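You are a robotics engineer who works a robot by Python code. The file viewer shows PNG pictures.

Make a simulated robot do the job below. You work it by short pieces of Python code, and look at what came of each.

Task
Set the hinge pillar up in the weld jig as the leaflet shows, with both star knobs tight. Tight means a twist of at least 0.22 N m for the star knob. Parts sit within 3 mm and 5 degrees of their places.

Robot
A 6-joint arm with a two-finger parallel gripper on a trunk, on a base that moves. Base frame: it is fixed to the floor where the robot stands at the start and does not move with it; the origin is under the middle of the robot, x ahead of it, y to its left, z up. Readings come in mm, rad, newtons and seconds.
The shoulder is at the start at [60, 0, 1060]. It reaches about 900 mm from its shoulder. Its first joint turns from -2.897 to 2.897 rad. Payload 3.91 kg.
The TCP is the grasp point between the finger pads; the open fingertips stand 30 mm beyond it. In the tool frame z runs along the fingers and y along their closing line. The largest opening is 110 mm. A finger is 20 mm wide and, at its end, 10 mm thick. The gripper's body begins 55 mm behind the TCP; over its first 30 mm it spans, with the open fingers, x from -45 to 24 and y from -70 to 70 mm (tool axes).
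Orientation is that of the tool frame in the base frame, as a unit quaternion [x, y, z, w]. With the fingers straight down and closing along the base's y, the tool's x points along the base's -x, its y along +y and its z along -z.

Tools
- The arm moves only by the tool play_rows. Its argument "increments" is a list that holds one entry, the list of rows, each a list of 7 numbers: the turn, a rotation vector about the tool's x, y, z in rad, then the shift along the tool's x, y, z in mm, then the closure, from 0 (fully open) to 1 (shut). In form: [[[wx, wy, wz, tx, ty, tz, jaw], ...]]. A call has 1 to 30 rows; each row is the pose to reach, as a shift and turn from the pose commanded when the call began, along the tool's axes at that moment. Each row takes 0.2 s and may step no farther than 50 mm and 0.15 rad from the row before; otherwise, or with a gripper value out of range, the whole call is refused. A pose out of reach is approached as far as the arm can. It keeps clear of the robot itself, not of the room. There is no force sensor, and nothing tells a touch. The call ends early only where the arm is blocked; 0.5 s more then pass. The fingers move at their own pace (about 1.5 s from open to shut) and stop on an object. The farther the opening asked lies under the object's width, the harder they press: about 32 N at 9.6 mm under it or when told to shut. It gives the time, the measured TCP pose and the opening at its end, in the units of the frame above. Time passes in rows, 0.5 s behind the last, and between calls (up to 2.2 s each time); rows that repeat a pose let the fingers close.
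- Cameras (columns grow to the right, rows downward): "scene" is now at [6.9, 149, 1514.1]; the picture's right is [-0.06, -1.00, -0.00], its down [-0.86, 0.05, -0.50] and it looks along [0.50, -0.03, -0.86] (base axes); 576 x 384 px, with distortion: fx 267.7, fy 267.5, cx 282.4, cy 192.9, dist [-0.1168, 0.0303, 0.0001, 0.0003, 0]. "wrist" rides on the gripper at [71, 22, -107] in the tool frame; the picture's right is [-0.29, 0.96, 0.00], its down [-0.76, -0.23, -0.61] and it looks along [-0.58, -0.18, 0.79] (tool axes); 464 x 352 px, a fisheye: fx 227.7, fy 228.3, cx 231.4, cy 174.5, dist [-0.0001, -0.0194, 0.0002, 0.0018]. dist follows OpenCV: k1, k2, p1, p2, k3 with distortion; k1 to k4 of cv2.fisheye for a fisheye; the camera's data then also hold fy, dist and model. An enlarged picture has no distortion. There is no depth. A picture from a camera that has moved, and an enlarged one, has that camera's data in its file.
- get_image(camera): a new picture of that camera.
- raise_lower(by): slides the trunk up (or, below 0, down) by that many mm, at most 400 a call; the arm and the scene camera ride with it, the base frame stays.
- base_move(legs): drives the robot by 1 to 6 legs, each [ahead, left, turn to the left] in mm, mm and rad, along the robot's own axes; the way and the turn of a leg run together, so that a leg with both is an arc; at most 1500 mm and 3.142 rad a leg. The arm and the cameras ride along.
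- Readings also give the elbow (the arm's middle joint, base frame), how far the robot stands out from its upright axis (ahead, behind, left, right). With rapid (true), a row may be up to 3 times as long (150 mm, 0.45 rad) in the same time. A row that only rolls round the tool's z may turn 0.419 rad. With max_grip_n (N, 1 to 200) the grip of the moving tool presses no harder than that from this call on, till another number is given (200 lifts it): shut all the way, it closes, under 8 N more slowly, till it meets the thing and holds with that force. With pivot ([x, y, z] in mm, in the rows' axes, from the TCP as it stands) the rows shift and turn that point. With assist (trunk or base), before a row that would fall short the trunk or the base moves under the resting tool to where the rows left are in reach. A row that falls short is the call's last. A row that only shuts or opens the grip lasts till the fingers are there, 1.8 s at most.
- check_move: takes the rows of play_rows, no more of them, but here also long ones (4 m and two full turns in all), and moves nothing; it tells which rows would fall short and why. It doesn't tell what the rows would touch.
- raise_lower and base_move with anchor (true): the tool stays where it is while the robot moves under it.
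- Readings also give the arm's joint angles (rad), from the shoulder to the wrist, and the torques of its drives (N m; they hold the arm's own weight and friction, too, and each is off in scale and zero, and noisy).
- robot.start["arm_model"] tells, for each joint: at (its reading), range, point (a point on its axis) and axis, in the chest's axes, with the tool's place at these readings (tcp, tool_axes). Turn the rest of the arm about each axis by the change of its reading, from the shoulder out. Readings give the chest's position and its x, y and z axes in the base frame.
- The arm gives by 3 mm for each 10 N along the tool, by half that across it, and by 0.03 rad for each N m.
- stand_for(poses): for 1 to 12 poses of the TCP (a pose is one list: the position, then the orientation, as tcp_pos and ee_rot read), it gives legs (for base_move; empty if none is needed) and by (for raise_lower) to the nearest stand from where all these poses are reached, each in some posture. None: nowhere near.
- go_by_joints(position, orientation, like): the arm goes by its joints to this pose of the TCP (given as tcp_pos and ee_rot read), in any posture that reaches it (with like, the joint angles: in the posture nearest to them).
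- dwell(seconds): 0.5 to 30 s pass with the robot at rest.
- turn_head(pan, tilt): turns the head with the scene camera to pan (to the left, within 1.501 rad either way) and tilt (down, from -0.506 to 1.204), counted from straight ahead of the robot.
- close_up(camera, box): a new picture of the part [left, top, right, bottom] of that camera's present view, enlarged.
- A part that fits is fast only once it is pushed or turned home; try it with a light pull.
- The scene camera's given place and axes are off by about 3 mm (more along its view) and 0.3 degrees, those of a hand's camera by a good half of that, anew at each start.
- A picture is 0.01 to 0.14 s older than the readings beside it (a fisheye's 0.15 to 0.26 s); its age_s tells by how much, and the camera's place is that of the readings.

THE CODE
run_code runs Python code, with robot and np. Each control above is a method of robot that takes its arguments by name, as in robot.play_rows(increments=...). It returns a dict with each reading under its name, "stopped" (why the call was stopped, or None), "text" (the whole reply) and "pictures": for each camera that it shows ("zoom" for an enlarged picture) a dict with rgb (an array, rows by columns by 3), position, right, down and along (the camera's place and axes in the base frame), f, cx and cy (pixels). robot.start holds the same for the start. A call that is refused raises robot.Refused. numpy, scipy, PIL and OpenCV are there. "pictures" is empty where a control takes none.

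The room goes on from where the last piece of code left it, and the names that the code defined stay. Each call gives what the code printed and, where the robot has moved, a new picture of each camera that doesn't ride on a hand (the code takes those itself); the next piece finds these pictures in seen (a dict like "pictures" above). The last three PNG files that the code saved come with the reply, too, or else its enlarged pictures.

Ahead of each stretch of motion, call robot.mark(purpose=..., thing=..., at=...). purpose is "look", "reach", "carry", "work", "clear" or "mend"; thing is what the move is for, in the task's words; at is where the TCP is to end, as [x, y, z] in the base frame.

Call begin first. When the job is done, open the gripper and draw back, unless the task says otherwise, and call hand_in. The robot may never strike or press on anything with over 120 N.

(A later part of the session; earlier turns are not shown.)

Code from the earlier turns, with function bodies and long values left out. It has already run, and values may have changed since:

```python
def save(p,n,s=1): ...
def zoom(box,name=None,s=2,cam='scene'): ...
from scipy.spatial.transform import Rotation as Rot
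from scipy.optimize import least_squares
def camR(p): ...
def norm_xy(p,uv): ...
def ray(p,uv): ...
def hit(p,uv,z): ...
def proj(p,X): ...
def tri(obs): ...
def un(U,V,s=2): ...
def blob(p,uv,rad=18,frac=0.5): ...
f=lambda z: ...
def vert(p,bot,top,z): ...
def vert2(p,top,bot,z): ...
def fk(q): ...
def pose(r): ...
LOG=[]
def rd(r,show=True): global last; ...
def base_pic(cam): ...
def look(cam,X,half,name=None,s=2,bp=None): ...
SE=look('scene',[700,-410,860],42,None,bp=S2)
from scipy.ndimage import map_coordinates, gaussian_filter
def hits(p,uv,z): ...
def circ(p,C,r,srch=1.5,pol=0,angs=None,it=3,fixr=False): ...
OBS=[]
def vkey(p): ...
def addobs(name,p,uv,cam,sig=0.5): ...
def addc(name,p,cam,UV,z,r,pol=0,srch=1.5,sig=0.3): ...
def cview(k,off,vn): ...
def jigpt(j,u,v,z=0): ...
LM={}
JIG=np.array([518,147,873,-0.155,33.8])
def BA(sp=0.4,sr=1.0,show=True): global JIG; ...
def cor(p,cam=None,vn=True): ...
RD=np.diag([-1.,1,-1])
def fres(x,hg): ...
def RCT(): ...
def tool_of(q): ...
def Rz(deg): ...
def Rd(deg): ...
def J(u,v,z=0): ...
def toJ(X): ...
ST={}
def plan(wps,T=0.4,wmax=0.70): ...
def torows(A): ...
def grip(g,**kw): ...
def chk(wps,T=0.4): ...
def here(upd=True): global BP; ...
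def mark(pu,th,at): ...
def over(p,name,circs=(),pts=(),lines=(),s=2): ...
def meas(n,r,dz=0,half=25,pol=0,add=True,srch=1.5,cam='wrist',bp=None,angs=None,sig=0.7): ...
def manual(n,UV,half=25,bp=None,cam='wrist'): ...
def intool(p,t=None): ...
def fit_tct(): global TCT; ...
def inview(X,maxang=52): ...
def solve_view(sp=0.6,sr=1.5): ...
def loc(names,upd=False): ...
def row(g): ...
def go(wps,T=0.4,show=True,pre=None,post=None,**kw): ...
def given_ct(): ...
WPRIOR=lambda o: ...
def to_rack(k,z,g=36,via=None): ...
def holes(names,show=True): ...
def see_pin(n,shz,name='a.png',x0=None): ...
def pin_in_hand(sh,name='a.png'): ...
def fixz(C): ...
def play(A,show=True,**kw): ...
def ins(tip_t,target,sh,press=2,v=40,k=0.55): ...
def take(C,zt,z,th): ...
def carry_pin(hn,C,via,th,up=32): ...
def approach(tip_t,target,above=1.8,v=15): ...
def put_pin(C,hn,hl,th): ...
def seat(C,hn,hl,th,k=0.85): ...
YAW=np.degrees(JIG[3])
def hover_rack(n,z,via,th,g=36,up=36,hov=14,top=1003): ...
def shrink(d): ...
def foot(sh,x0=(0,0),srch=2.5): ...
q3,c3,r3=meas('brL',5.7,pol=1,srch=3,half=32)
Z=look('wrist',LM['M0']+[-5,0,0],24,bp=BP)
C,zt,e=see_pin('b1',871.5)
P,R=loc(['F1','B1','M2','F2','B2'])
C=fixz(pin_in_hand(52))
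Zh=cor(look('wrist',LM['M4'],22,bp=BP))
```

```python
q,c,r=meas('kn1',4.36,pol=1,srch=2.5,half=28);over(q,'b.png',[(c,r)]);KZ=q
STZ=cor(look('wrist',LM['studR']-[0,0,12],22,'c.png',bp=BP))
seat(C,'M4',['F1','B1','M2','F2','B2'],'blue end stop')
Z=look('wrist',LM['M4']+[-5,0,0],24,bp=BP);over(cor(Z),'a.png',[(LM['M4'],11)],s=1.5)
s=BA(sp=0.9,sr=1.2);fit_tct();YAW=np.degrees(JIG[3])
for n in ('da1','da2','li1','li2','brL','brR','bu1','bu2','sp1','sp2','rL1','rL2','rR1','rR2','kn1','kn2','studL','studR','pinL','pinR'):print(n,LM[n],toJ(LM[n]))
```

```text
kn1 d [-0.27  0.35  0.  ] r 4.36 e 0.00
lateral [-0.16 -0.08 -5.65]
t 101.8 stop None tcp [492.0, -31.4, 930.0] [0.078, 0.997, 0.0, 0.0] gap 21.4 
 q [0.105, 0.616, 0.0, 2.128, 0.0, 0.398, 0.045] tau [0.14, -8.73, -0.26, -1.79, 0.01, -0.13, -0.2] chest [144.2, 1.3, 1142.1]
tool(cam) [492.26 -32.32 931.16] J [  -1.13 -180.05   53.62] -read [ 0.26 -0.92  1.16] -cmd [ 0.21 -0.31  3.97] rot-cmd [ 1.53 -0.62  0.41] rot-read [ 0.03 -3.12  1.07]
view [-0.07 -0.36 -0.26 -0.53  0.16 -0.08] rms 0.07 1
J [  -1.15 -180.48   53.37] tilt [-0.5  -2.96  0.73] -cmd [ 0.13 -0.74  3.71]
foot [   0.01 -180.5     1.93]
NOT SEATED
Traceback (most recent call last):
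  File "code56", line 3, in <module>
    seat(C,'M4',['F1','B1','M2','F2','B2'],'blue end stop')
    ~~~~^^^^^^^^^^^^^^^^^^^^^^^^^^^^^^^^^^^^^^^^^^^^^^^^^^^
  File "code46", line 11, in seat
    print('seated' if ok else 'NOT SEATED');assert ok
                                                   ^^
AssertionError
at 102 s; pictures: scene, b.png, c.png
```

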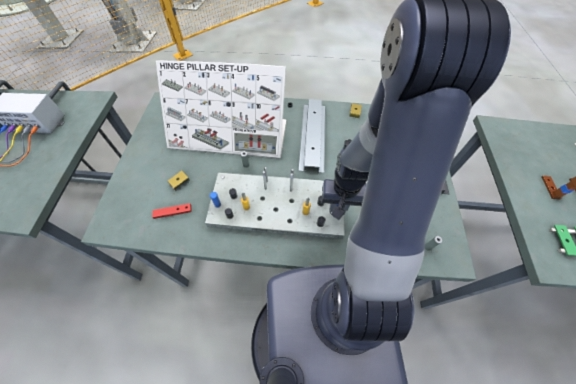

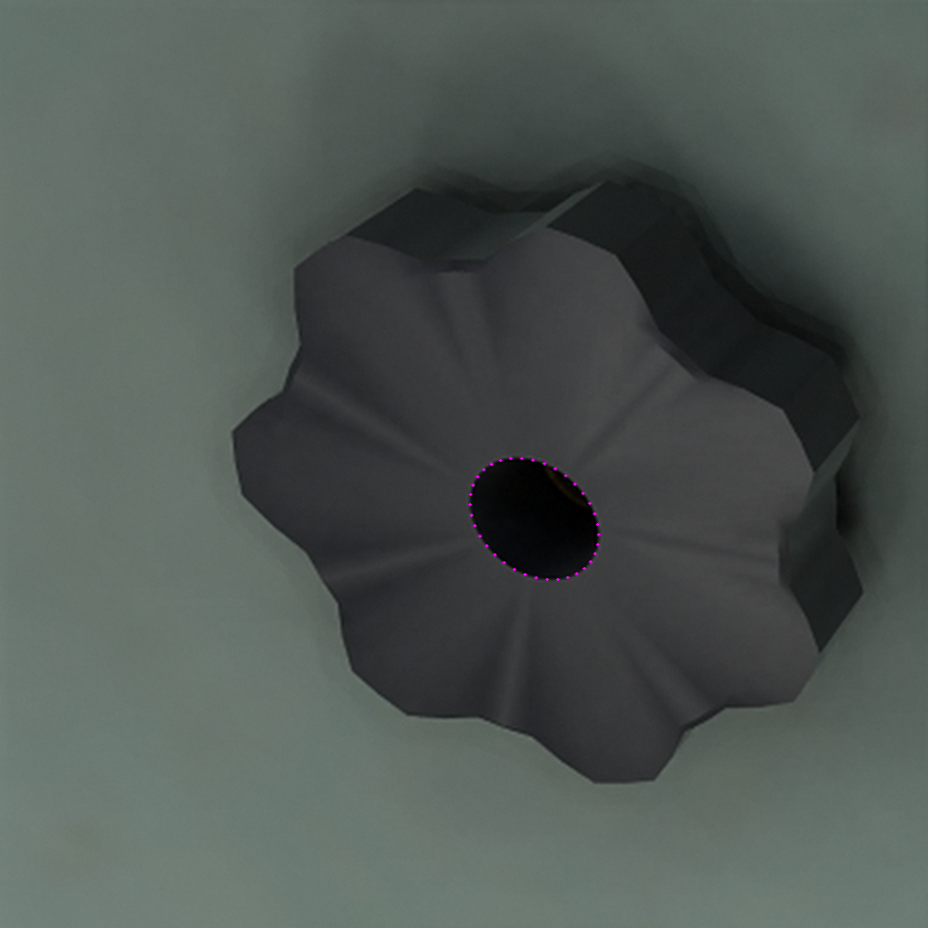

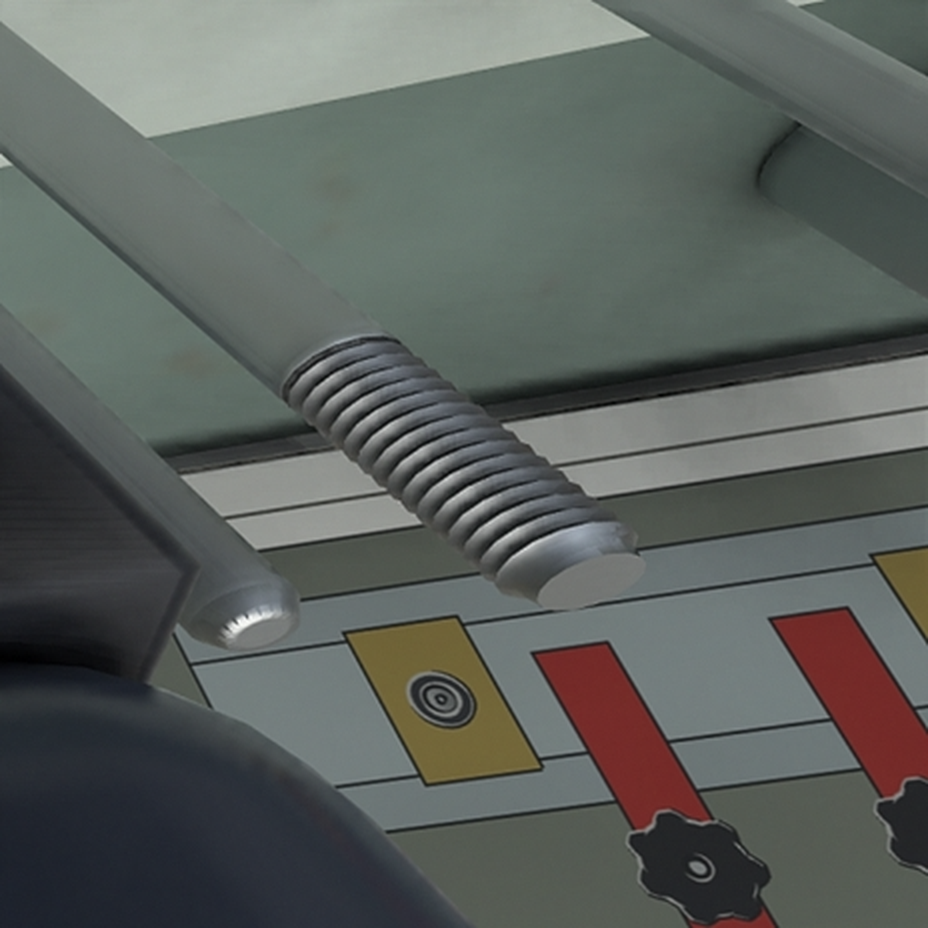

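```python
Z=look('wrist',LM['M4']+[-5,0,0],24,bp=BP);over(cor(Z),'a.png',[(LM['M4'],11)],s=1.5)
def holes(names,show=True):
    o=[];k=vkey(BP);OBS[:]=[x for x in OBS if not(x[1]==k and x[0] in names)]
    for n in names:
        if not inview(LM[n],58):continue
        p=look('wrist',LM[n],22,bp=BP);q=cor(p,vn=False)
        C,rr,e=circ(q,LM[n],8,3.0,1)
        ok=e<0.1 and abs(rr-8)<0.3
        o.append(f"{n}:{np.round((C-LM[n])[:2],1)} r{rr:.2f} e{e:.2f}{'' if ok else ' X'}")
        if ok:addobs(n,p,proj(q,C)[0],'wrist',0.7)
    if show:print('; '.join(o))
holes(['F1','B1','M2','F2','B2']);meas('kn1',4.36,pol=1,srch=2.5,half=28);meas('bu1',6.2,srch=2.5)
solve_view();P,R=tool_of(cor(BP));print(toJ(P),toJ(P+R@C))
print(foot(52,(-1,0)))
```

```text
B1:[0.9 1.5] r8.16 e0.04; M2:[0.5 1.1] r8.16 e0.03; F2:[0.2 0.7] r8.12 e0.04; B2:[ 0.9 -0.8] r9.49 e0.50 X
kn1 d [0.09 0.05 0.  ] r 4.38 e 0.01
bu1 d [0.55 0.46 0.  ] r 5.27 e 0.05
view [ 0.05  0.21 -0.45 -2.31  0.77 -0.99] rms 0.90 5
[  -1.18 -180.16   53.2 ] [  -0.03 -180.27    1.76]
foot [-1.18 -0.1  52.  ] e 0.06
[-1.18  0.   52.  ]
at 102 s; pictures: a.png
```

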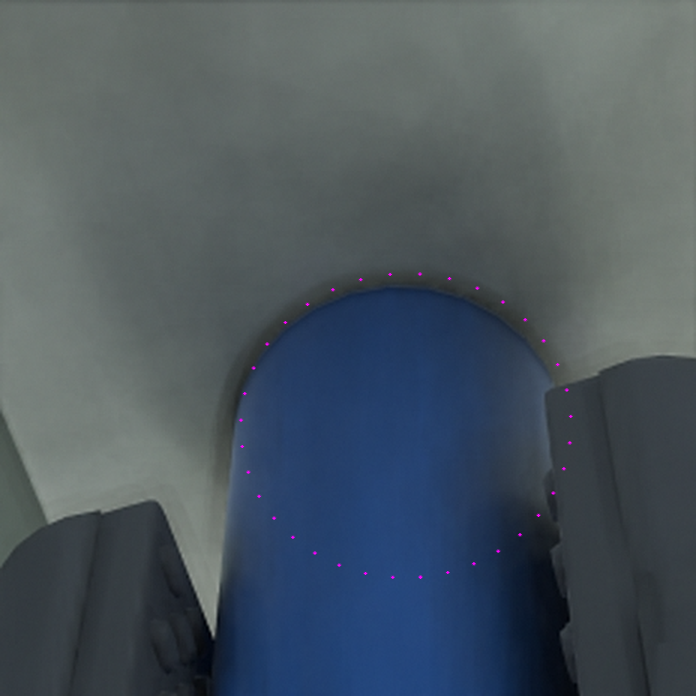

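```python
kk=vkey(BP);OBS[:]=[o for o in OBS if not(o[1]==kk and o[0]=='bu1')]
mark('work','blue end stop',LM['M4']+[0,0,51.5])
go([dict(d=[0,0,-3.0],v=15)],T=0.2)
here(False);holes(['B1','M2','F2']);OBS[:]=[o for o in OBS if not(o[1]==vkey(BP) and o[0]=='kn1')];meas('kn1',4.36,pol=1,srch=2.5,half=28)
solve_view();P,R=tool_of(cor(BP));print(toJ(P),toJ(P+R@C),P-ST['P'])
print(foot(52,(-1,0)))
Z=look('wrist',LM['M4']+[-5,0,0],24,bp=BP);over(cor(Z),'a.png',[(LM['M4'],11)],s=1.5)
```

```text
t 102.3 stop None tcp [492.0, -31.6, 929.9] [0.078, 0.997, 0.0, 0.0] gap 21.4 
 q [0.106, 0.616, 0.0, 2.126, 0.002, 0.398, 0.042] tau [1.24, -5.13, -0.18, -1.84, -0.34, -0.23, -0.1] chest [144.0, 1.6, 1142.1]
tool(cam) [492.25 -32.45 931.13] J [  -1.12 -180.19   53.6 ] -read [ 0.25 -0.85  1.23] -cmd [ 0.2  -0.45  6.94] rot-cmd [ 2.33 -0.6   0.09] rot-read [ 0.83 -3.1   0.75]
B1:[0.5 0.9] r8.12 e0.04; M2:[0.4 0.7] r8.14 e0.03; F2:[0.2 0.5] r8.11 e0.03
kn1 d [ 0.11 -0.19  0.  ] r 4.39 e 0.01
view [ 0.04 -0.09 -0.54 -0.34  0.25 -0.24] rms 0.06 4
[  -1.1  -180.32   53.05] [   0.05 -180.29    1.61] [ 0.2  -0.59  6.4 ]
foot [-1.16 -0.07 52.  ] e 0.06
[-1.16  0.   52.  ]
at 102 s; pictures: scene, a.png
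```

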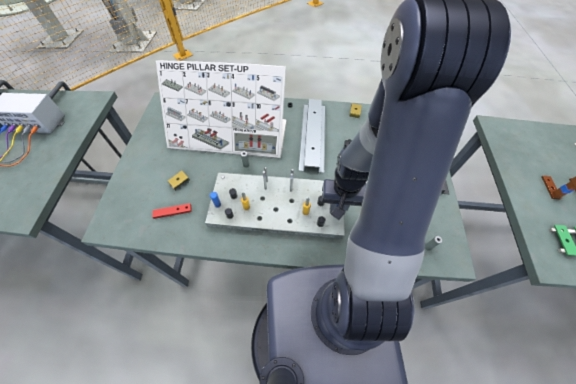

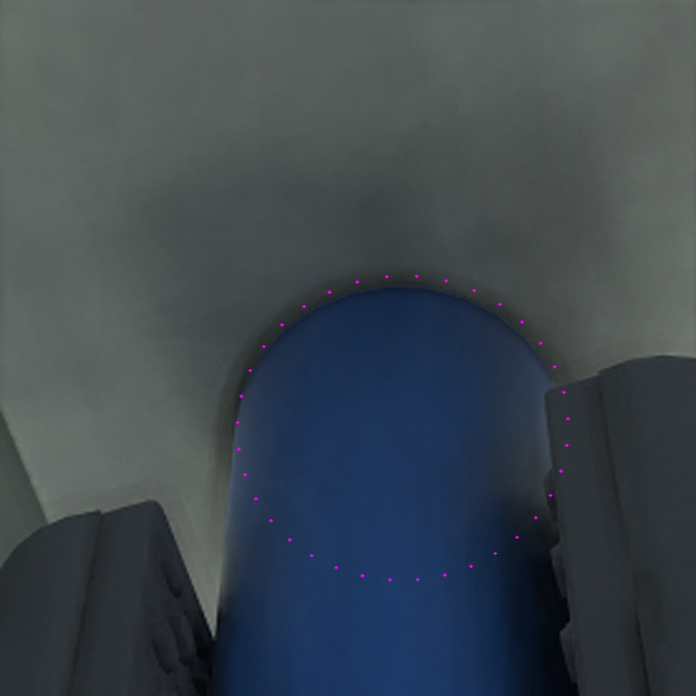

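```python
s=BA(sp=0.9,sr=1.2);fit_tct();YAW=np.degrees(JIG[3])
for n in ('da1','da2','li1','li2','brL','brR','bu1','bu2','sp1','sp2','rL1','rL2','rR1','rR2','kn1','kn2','studL','studR','pinL','pinR'):print(n,LM[n],toJ(LM[n]))
def ang(d): return np.degrees(np.arctan2(d[1],d[0]))
c=(LM['da1']+LM['da2'])/2;yd=ang(LM['da2']-LM['da1']);print(c,yd,np.linalg.norm(LM['da2']-LM['da1']))
ST['bp']=np.array([0,-0.7,-1.2]);ST['bR']=Rot.from_rotvec([0.0005,0.002,0]).as_matrix()
w=[dict(d=[0,0,62],v=120),dict(p=J(30,-215,118),g=42),dict(p=[c[0]-14,c[1]+16,955],R=Rd(yd),g=58),dict(p=[c[0],c[1],930],v=150),dict(p=[c[0],c[1],906],v=90)]
chk(w)
```

```text
rms 0.30525373946342027 bad []
off {'scene': array([ 2.35, -3.69, -2.32,  1.48, -1.69, -0.25]), 'wrist': array([-1.47, -1.33,  0.27, -1.4 ,  2.47, -1.05])} 
jig [521.18 145.51 877.63  -0.16  34.  ] -8.919110268398308
[  72.7    20.59 -106.24    0.77    9.91] [-0.7   0.3   0.53 -0.06  0.27  0.81 -0.45 -0.58  0.17  0.    0.13  0.3   0.01 -0.67]
da1 [ 636.48 -409.24  872.33] [ 199.91 -530.16   -5.31]
da2 [ 814.6  -437.4   872.34] [ 380.24 -530.36   -5.29]
li1 [747.16   6.1  882.54] [ 244.85 -102.69    4.91]
li2 [926.58 -23.12 880.7 ] [ 426.64 -103.73    3.07]
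brL [658.03 466.61 868.72] [ 85.41 338.43  -8.91]
brR [ 950.83 -193.13  870.7 ] [ 476.96 -267.93   -6.93]
bu1 [ 522.37 -247.22  861.05] [  62.06 -387.79  -16.58]
bu2 [1000.12   65.95  861.73] [485.48  -4.34 -15.9 ]
sp1 [713.74 240.33 913.43] [175.52 123.53  35.8 ]
sp2 [ 378.94 -303.37  914.04] [ -70.93 -465.5    36.4 ]
rL1 [548.71 453.98 861.53] [-20.63 309.01 -16.1 ]
rL2 [552.9  426.37 861.5 ] [-12.21 282.39 -16.13]
rR1 [ 840.21 -254.72  862.28] [ 377.21 -345.92  -15.35]
rR2 [ 867.08 -258.9   863.1 ] [ 404.42 -345.89  -14.53]
kn1 [ 447.64 -109.86  868.85] [ -33.06 -263.68   -8.79]
kn2 [ 774.93 -133.16  869.22] [ 293.88 -235.96   -8.41]
studL [596.19 174.28 968.86] [69.63 40.05 91.22]
studR [585.44  95.15 967.98] [ 71.28 -39.79  90.34]
pinL [623.69 169.93 952.63] [97.48 40.02 74.99]
pinR [611.26  90.96 952.7 ] [ 97.44 -39.92  75.06]
[ 725.54 -423.32  872.34] -8.983484671519212 180.33150856236907
19 every row is in reach
at 102 s; pictures: scene
```

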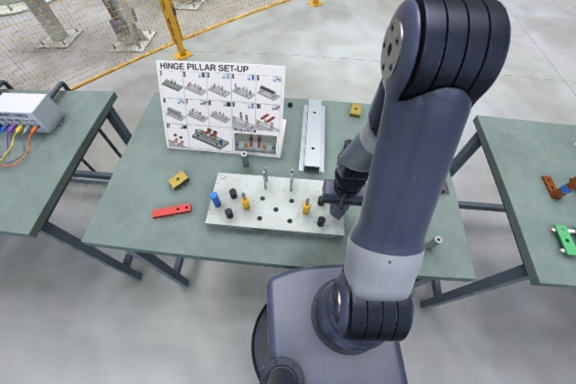

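```python
mark('reach','dark channel',[c[0],c[1],886])
go(w,pre=36)
P,R=here(False);save(BP,'a.png',2)
sb=base_pic('scene');SJ=cor(look('scene',J(20,0,30),50,'b.png',bp=sb))
for n in ('M0','M4'):
    q=cor(look('scene',LM[n]+[0,0,30],14,bp=sb))
    T_,r_,e_=circ(q,LM[n]+[0,0,59],11,1.5,0,fixr=True);F_,r_,e2=circ(q,LM[n],11,1.5,0,angs=np.arange(110,250,5),fixr=True);print(n,toJ(T_),e_,toJ(F_),e2)
```

```text
t 106.7 stop None tcp [725.8, -423.6, 904.9] [0.077, 0.997, 0.001, -0.001] gap 57.9 
 q [0.677, 1.41, 0.0, 0.433, -0.002, 1.3, -0.531] tau [0.92, -25.33, -0.11, -8.18, -0.1, -0.13, -0.19] chest [145.7, -1.0, 1141.1]
tool(cam) [ 725.08 -423.8   904.8 ] J [ 289.69 -530.82   27.16] -read [-0.72 -0.2  -0.1 ] -cmd [-0.47 -1.19 -2.4 ] rot-cmd [2.19 4.68 3.5 ] rot-read [-0.46  0.84  0.86]
M0 [ -0.85 179.28  59.  ] 0.08916518703875376 [ -0.56 179.43   0.  ] 0.03342757949913722
M4 [  -0.24 -180.48   59.  ] 0.07332023235290297 [  -0.01 -180.61    0.  ] 0.014776498169461583
at 107 s; pictures: scene, a.png, b.png
```

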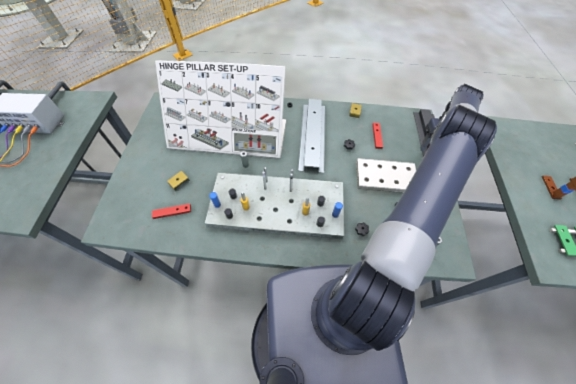

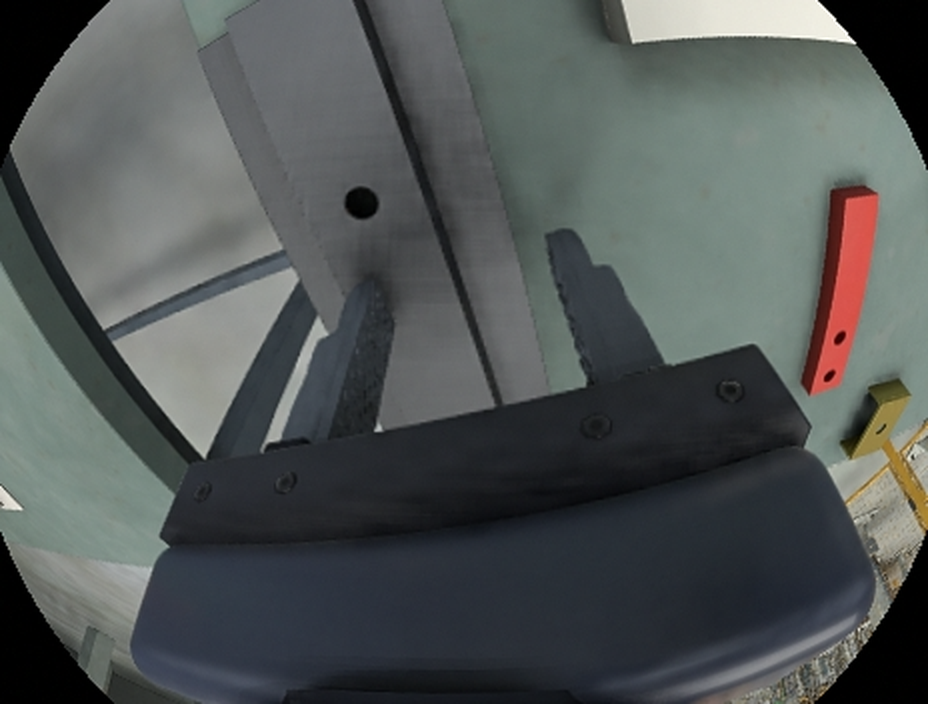

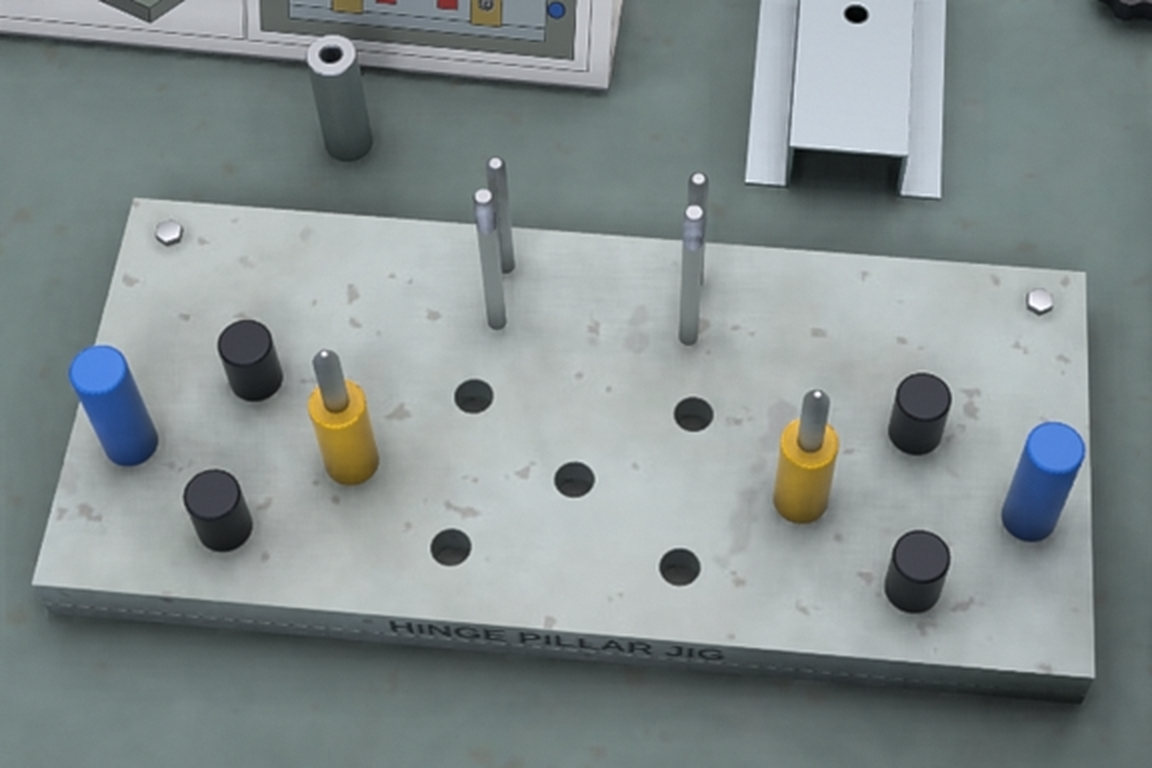

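```python
q=cor(BP);print(BP['age_s'],hit(q,un(361,202),872.3),proj(q,LM['da1']),proj(q,LM['da2']))
BP2=base_pic('wrist');print(BP2['age_s'],BP2['position'],BP['position']);save(BP2,'a.png',2)
SE2=cor(look('scene',[700,-410,860],42,'b.png'))
```

```text
0.163 [ 684.33 -442.05  872.3 ] [[189.37  10.66]] [[260.8  222.39]]
0.163 [ 658.1 -391.6 1012.3] [ 658.1 -391.6 1012.3]
at 107 s; pictures: a.png, b.png
```

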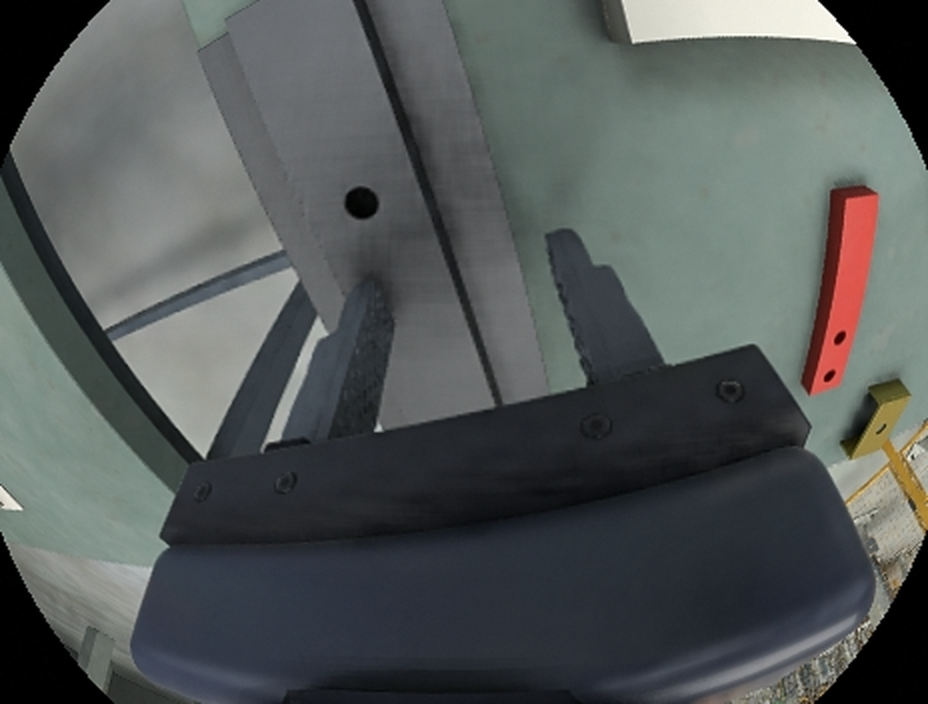

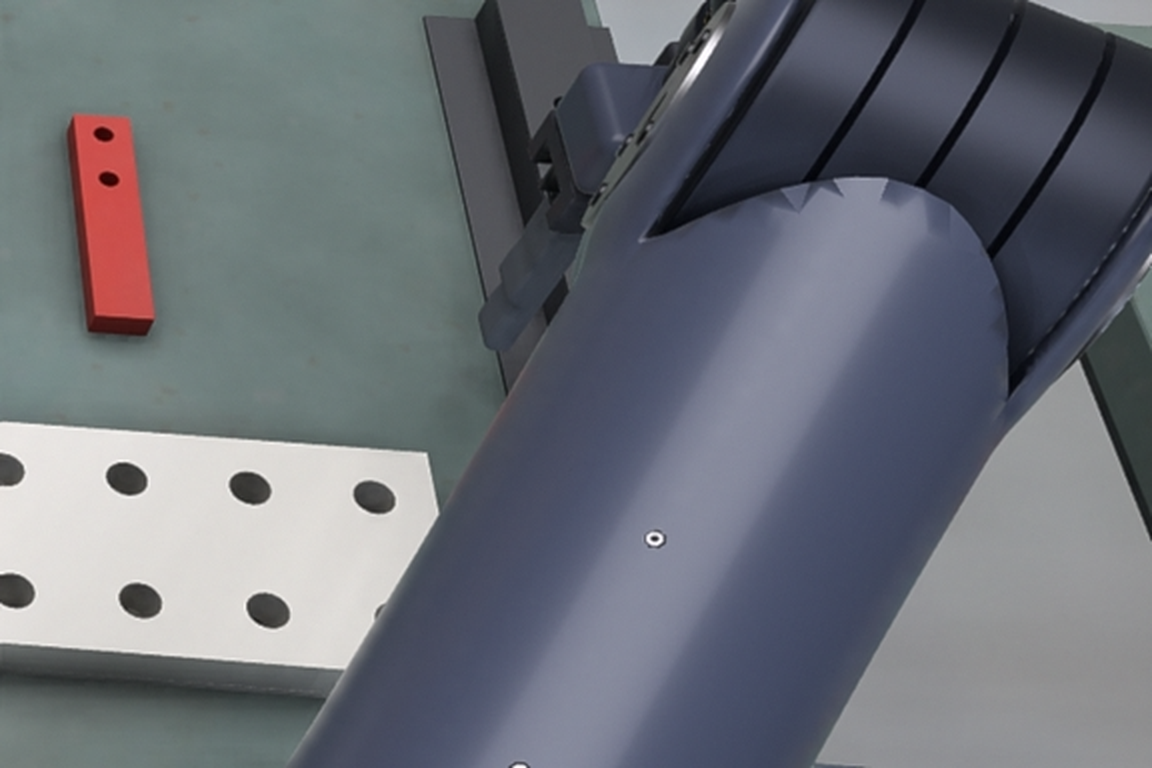

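```python
OBS[:]=[o for o in OBS if o[0] not in('da1','da2')];OLD_DA=(LM['da1'].copy(),LM['da2'].copy())
LM['da1']=hit(cor(BP),un(361,202),872.3)
q,c1,r=meas('da1',5.6,pol=1,add=False);print(c1,toJ(c1))
def edge(p,A,B,srch=3,pol=0,n=30):
    """fit a level straight edge near A-B; returns refined ends and rms"""
    im=gaussian_filter(p['rgb'].astype(float),(0.7,0.7,0));A=np.array(A,float);B=np.array(B,float)
    e=(B-A)/np.linalg.norm(B-A);nn=np.array([-e[1],e[0],0]);t=np.linspace(0,1,n);s=np.linspace(-srch,srch,81)
    X=A+(B-A)*t[:,None,None]+nn*s[None,:,None];uv=proj(p,X.reshape(-1,3))
    I=np.stack([map_coordinates(im[...,c],[uv[:,1],uv[:,0]],order=3,mode='nearest') for c in range(3)],-1).reshape(n,len(s),3)
    G=np.gradient(I,axis=1);g=np.linalg.norm(G,axis=2) if pol==0 else pol*G.mean(2)
    o=s[g.argmax(1)];so=least_squares(lambda c:c[0]+c[1]*t-o,[np.median(o),0],loss='cauchy',f_scale=0.15)
    return A+nn*so.x[0],B+nn*so.x.sum(),float(np.median(abs(so.fun)))
qb=cor(BP)
for nme,us,z in (('Lflange',[(444,0),(500,205),(549,385)],852),('Rflange',[(199,50),(260,200),(330,330)],852),('hatL',[(355,0),(425,200),(497,403)],872.3),('hatR',[(226,18)],872.3)):
    print(nme,[toJ(hit(qb,un(*u),z)) for u in us])
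print('far corner',toJ(hit(SE2,un(424,17),852)),'was',toJ(hit(cor(SE),un(387,92),852)))
print('far edge',toJ(hit(SE2,un(505,390),852)))
print('table right edge',toJ(hit(qb,un(183,0),850)),toJ(hit(cor(SE),un(594,0),850)),toJ(hit(cor(SE),un(770,620),850)))
DZ=cor(look('wrist',c1+[-20,0,0],85,'a.png',bp=BP))
print(LOG[-1])
```

```text
da1 d [0.36 0.02 0.  ] r 5.57 e 0.15
[ 684.69 -442.04  872.3 ] [ 252.62 -555.09   -5.33]
Lflange [array([ 197.03, -510.81,  -25.63]), array([ 273.95, -513.34,  -25.63]), array([ 365.28, -512.16,  -25.63])]
Rflange [array([ 175.95, -597.8 ,  -25.63]), array([ 242.  , -599.33,  -25.63]), array([ 306.42, -597.94,  -25.63])]
hatL [array([ 190.46, -534.54,   -5.33]), array([ 258.26, -535.31,   -5.33]), array([ 349.95, -535.1 ,   -5.33])]
hatR [array([ 176.23, -573.81,   -5.33])]
far corner [ 508.75 -511.96  -25.63] was [ 456.04 -486.48  -25.63]
far edge [ 278.02 -510.31  -25.63]
table right edge [ 151.6  -598.    -27.63] [ 531.57 -598.34  -27.63] [ 168.87 -597.94  -27.63]
{'stopped': None, 't': 106.7, 'tcp_pos': [725.8, -423.6, 904.9], 'ee_rot': [0.077, 0.997, 0.001, -0.001], 'finger_gap': 57.9, 'joint angles': [0.677, 1.41, 0.0, 0.433, -0.002, 1.3, -0.531], 'joint torques': [0.92, -25.33, -0.11, -8.18, -0.1, -0.13, -0.19], 'elbow': [479.1, -224.6, 1230.7], "joints allow a turn about the tool's z of": [3.491, -2.443], 'trunk travel left (down, up)': [-582.0, 8.0], 'robot x, y, heading': [141.1, -1.1, -0.004], 'stands out': [638.0, 296.0, 296.0, 479.0], 'chest position': [145.7, -1.0, 1141.1], 'chest axes': [[1.0, -0.0059, -0.0011], [0.0059, 1.0, 0.0006], [0.0011, -0.0006, 1.0]], 'head pan, tilt': [-0.056, 1.042]}
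at 107 s; pictures: a.png
```

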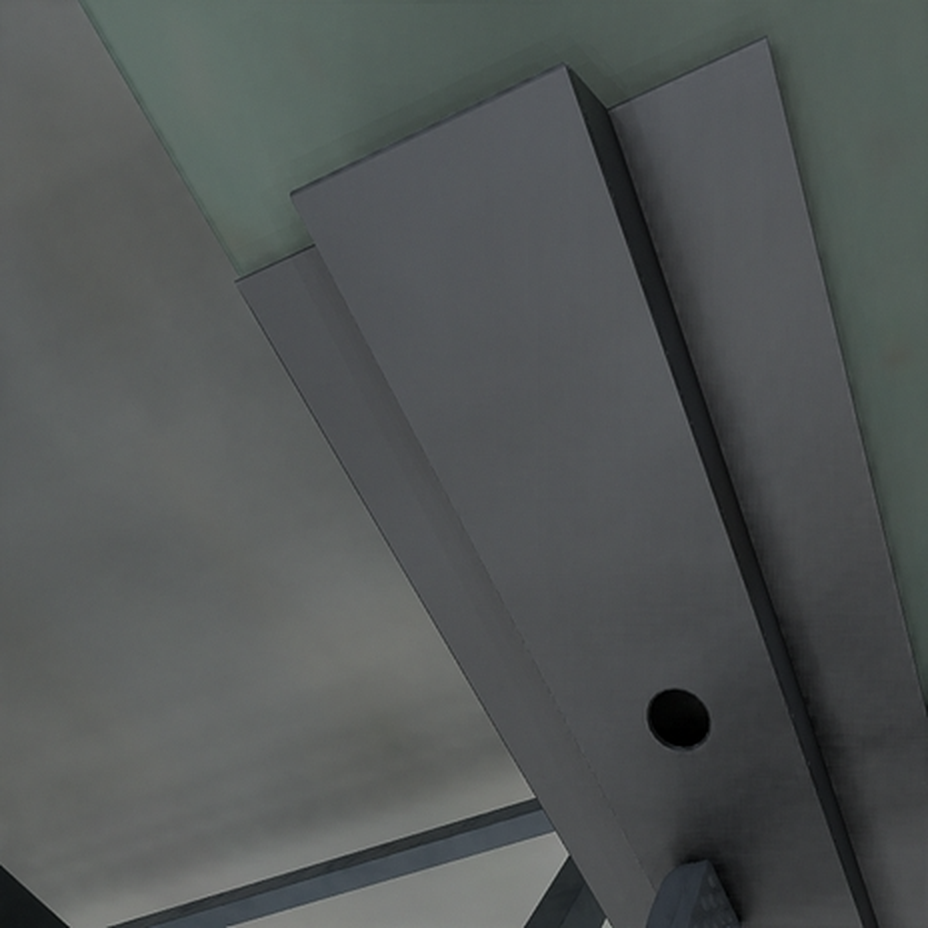

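```python
def Rt(yaw,t): return Rz(yaw)@Rot.from_euler('y',-t,degrees=True).as_matrix()@RD
P,R=tool_of(cor(BP))
A,B,e=edge(DZ,J(182,-535,-5.3),J(290,-535,-5.3),2);print(toJ(A),toJ(B),e)
A2,B2,e=edge(DZ,J(182,-511.5,-25),J(270,-511.5,-25),2.5);print(toJ(A2),toJ(B2),e)
A3,B3,e=edge(DZ,J(182,-598.5,-25),J(270,-598.5,-25),2.5);print(toJ(A3),toJ(B3),e)
yd=np.mean([ang(B-A),ang(B2-A2),ang(B3-A3)]);print(yd)
ud=Rz(yd)[:,0];cd=c1+90*ud
ST['bp']=np.array([-0.5,-1.2,-2.2]);ST['bR']=Rot.from_rotvec([0.002,0.004,0.002]).as_matrix()
G=cd-7.2*ud;G[2]=887.6
w=[dict(d=[0,0,12],v=80),dict(p=G+[0,0,32],R=Rt(yd,18),g=60,v=110,w=0.45),dict(p=G+[0,0,10],v=60)]
chk(w)
mark('reach','dark channel',G)
go(w)
P,R=here(False);save(BP,'a.png',2)
q,c2,r=meas('da1',5.6,pol=1,add=False,half=30);print(R.T@(c2-P),'centre rel. to aim',Rz(-yd)@(c2+90*ud-7.2*ud-P))
```

```text
[ 182.   -535.03   -5.3 ] [ 290.   -535.61   -5.3 ] 0.022531796745296498
[ 182.   -511.23  -25.  ] [ 270.  -511.8  -25. ] 0.032741720350021486
[ 182.   -598.75  -25.  ] [ 270.   -599.18  -25.  ] 0.02379605525148304
-9.241012052175158
9 every row is in reach
t 108.7 stop None tcp [767.2, -456.4, 897.5] [0.078, 0.984, -0.014, 0.158] gap 59.5 
 q [0.723, 1.422, 0.0, 0.459, 0.199, 0.993, -0.654] tau [0.48, -25.52, -0.16, -8.82, 0.08, -0.43, -0.19] chest [145.7, -1.1, 1141.1]
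tool(cam) [ 766.13 -455.89  897.79] J [ 335.22 -556.15   20.16] -read [-1.07  0.51  0.29] -cmd [-0.79 -1.76 -2.01] rot-cmd [-1.02  0.64  4.4 ] rot-read [ 0.58  0.61 -0.22]
da1 d [-0.04  0.41  0.  ] r 5.39 e 0.07
[86.86  1.18 -1.75] centre rel. to aim [ -0.26   0.92 -25.49]
at 109 s; pictures: scene, a.png
```

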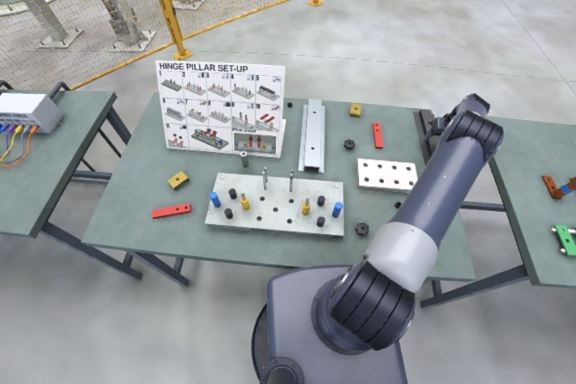

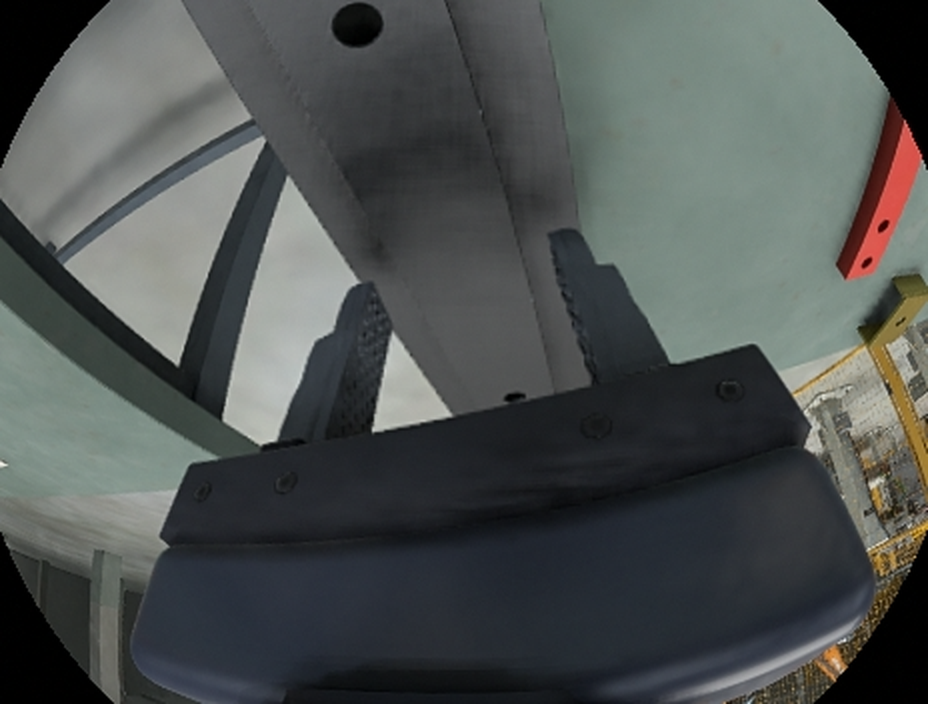

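```python
go([dict(d=Rz(yd)@np.array([-0.2,0.8,-10.2]),v=45)],T=0.3,post=0)
P,R=here(False)
DG=look('wrist',P+R@[45,0,8],85,'a.png',bp=BP)
q,c2,r=meas('da1',5.6,pol=1,add=False,half=30)
print(R.T@(c2-P),Rot.from_matrix(R@Rt(yd,18).T).as_rotvec()*1e3)
```

```text
t 111.2 stop None tcp [766.1, -455.2, 886.8] [0.078, 0.984, -0.014, 0.158] gap 39.7 
 q [0.721, 1.44, 0.0, 0.457, 0.199, 0.983, -0.656] tau [-0.62, -24.84, -0.15, -8.04, 0.16, 0.0, -0.21] chest [145.6, -1.2, 1141.1]
tool(cam) [ 767.11 -454.13  887.46] J [ 335.92 -554.26    9.82] -read [1.01 1.07 0.66] -cmd [ 0.26 -0.82 -2.14] rot-cmd [-2.07  1.42  2.81] rot-read [-0.48  1.38 -1.81]
da1 d [1.14 1.58 0.  ] r 5.45 e 0.09
[ 83.37   0.49 -11.43] [-4.07 -2.58  0.82]
at 111 s; pictures: scene, a.png
```

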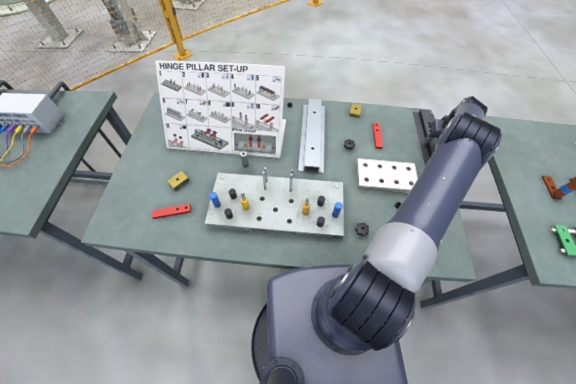

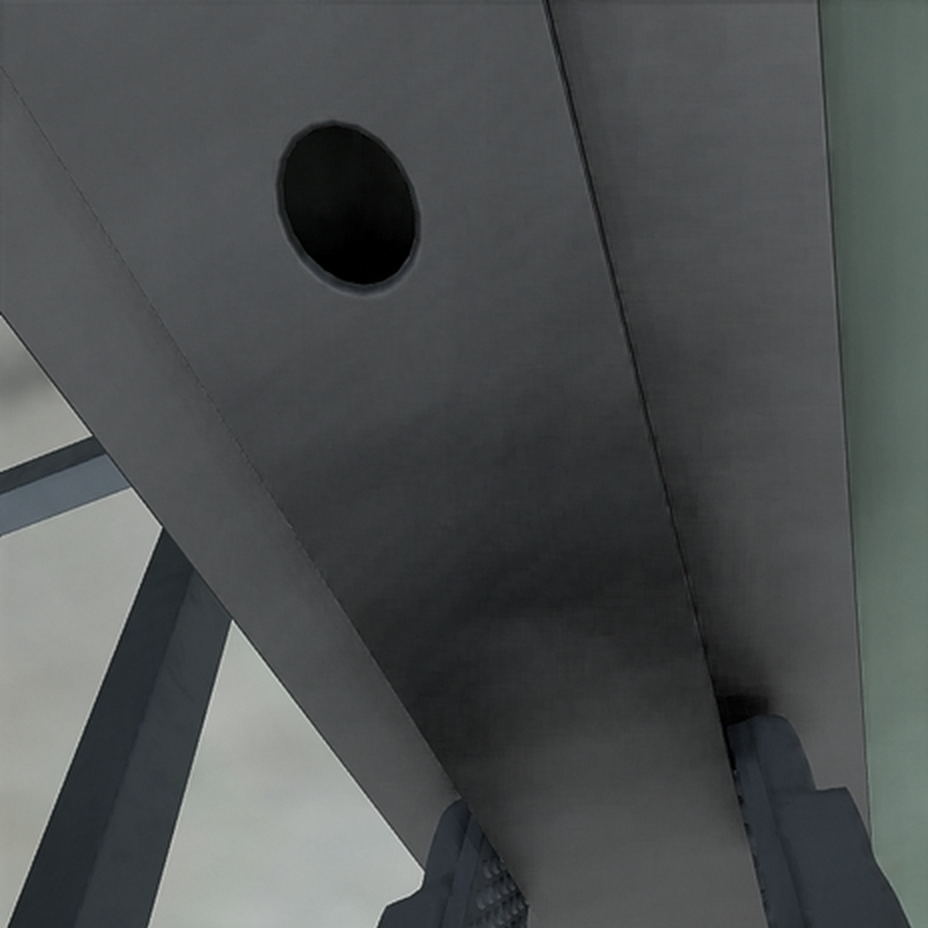

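```python
Hn=R.T@(c2-P);Rc_t=R.T@Rz(yd)      # near hole and channel axes in the tool frame
Cc_t=Hn+90*Rc_t[:,0];print(Cc_t)
RT=Rt(YAW+90,18);G=J(0,0,0)-RT@Cc_t
ST['bp']=np.array([0,-0.5,-1.2]);ST['bR']=Rot.from_rotvec([0.001,0.002,0]).as_matrix()
w=[dict(d=[0,0,40],v=80),dict(p=J(265,-470,150),R=Rt(yd+14,18),v=200),dict(p=G+Rz(YAW)@[8,-25,135],R=RT,v=210),dict(p=G+[0,0,118],v=100),dict(p=G+[0,0,94],v=60)]
chk(w)
mark('carry','dark channel',G+[0,0,51])
go(w,T=0.5)
P,R=here(False);save(BP,'a.png',2)
DG2=look('wrist',P+R@[45,0,8],85,'b.png',bp=BP)
SJ=cor(look('scene',J(20,0,60),50,'c.png'))
```

```text
[-2.14  0.42 16.66]
24 every row is in reach
t 117.1 stop None tcp [521.9, 138.0, 986.9] [-0.642, 0.751, 0.1, 0.116] gap 39.7 
 q [-0.248, 0.499, 0.0, 2.039, 0.565, 0.552, -1.649] tau [0.86, -13.72, -0.2, -6.01, 0.3, -0.01, -0.16] chest [146.8, 0.2, 1141.4]
tool(cam) [520.6  137.99 986.81] J [  0.59  -7.52 109.18] -read [-1.3  -0.01 -0.09] -cmd [ 0.12 -0.86 -1.2 ] rot-cmd [-2.8   4.08 -2.37] rot-read [ 2.5  -0.19 -2.06]
at 117 s; pictures: scene, a.png, b.png, c.png
```

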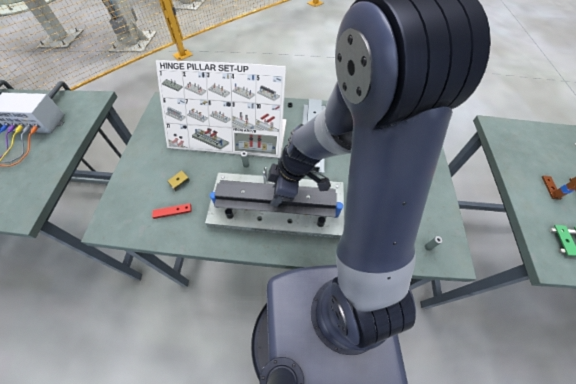

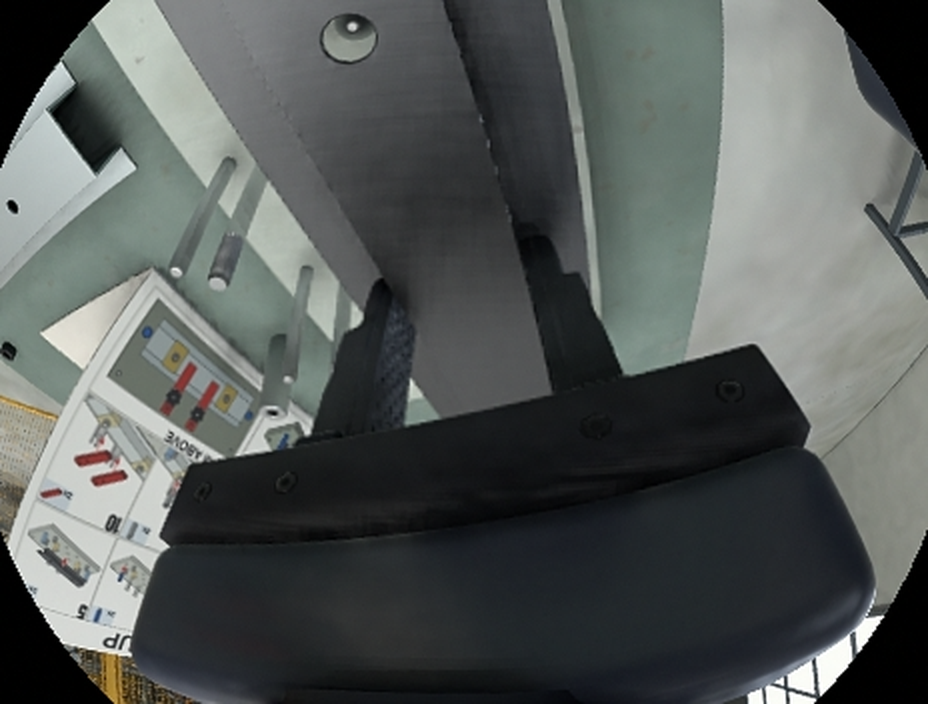

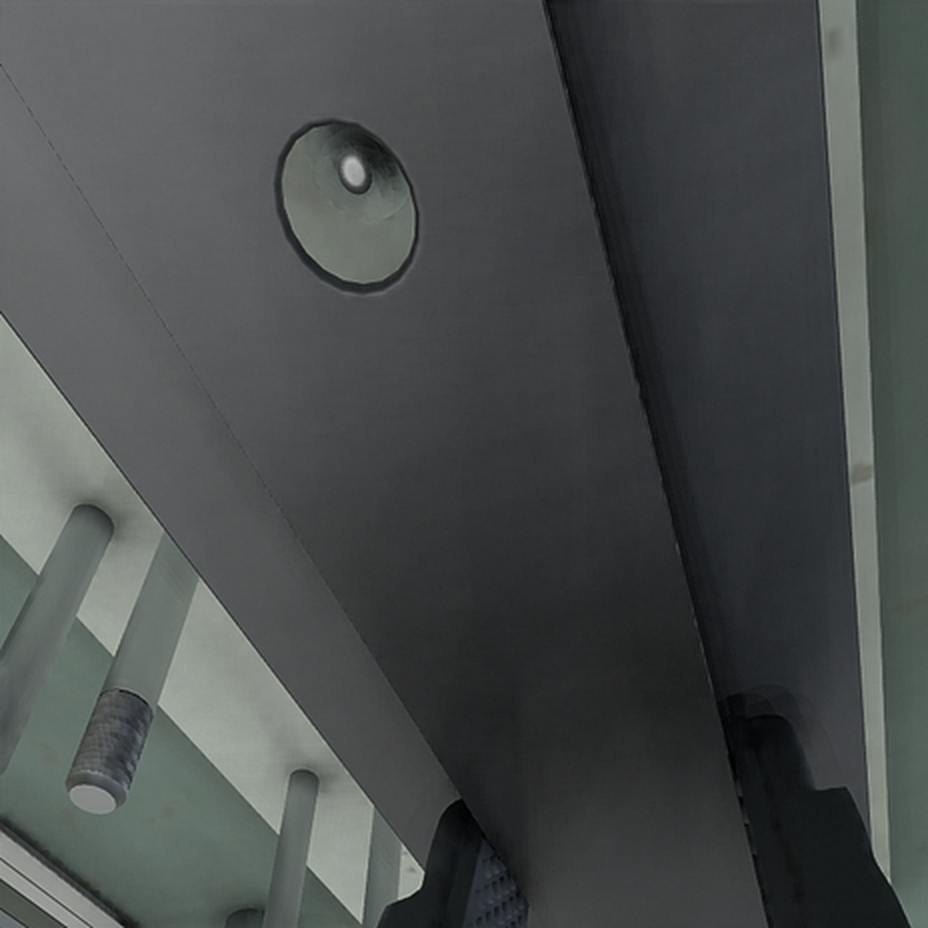

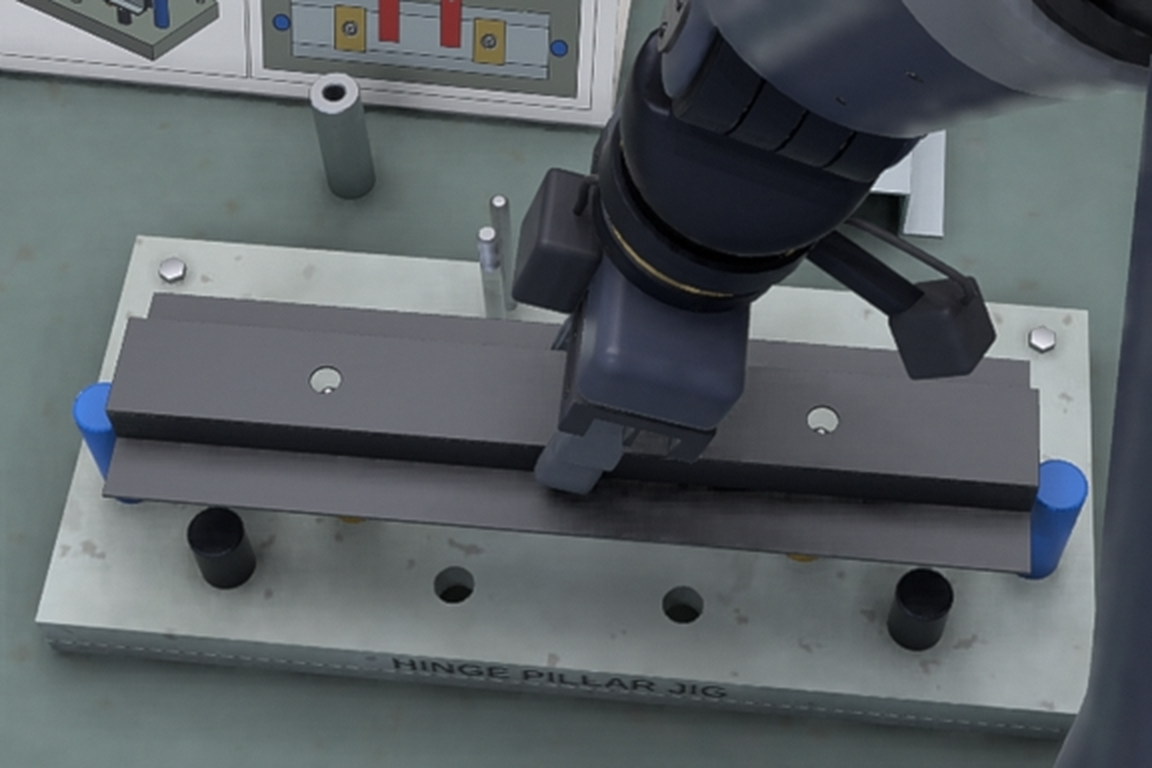

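```python
q=cor(DG2);zt=JIG[2];Hh=P+R@Hn
tip=hit(q,un(352,170),zt+86);print('wrist: tip',toJ(tip),'hole',toJ(hit(q,un(347,206),Hh[2])),toJ(Hh),'far hole',toJ(P+R@(Hn+180*Rc_t[:,0])))
for a,b in (((325,380),(328,389)),((823,420),(822,431))):
    print('scene hole',toJ(hit(SJ,un(*a),zt+94)),'tip',toJ(hit(SJ,un(*b),zt+86)))
print('ends',[toJ(hit(SJ,un(*u),zt+94)) for u in ((127,318),(108,408),(1039,390),(1038,486))])
def tipm(n,r,half=14,add=True,srch=2,name=None,pol=0):
    p=look('wrist',LM[n],half,bp=BP);q=cor(p,vn=False);C,rr,e=circ(q,LM[n],r,srch,pol);print(n,C-LM[n],'r %.2f e %.2f'%(rr,e))
    if name:over(q,name,[(C,rr)],s=1.5)
    if add and e<0.08:addobs(n,p,proj(q,C)[0],'wrist',1.0)
    return C,rr,e
tipm('studR',3,name='a.png',pol=-1);tipm('pinR',2.2,name='b.png',pol=-1);meas('li1',5.7,pol=1,srch=3)
```

```text
wrist: tip [  0.21 -90.89  86.  ] hole [  0.07 -90.49  94.62] [ -0.11 -90.39  94.62] far hole [ 0.46 89.6  93.31]
scene hole [-1.04 89.29 94.  ] tip [-0.12 89.39 86.  ]
scene hole [ -0.64 -90.53  94.  ] tip [ -0.64 -90.83  86.  ]
ends [array([ 18.28, 166.3 ,  94.  ]), array([-19.91, 164.72,  94.  ]), array([  19.12, -167.37,   94.  ]), array([ -20.09, -166.72,   94.  ])]
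studR [0.78 0.37 0.  ] r 3.01 e 0.01
pinR [ 0.31 -1.19  0.  ] r 2.37 e 0.11
li1 d [-0.79 -0.88  0.  ] r 5.56 e 0.09
at 117 s; pictures: a.png, b.png
```

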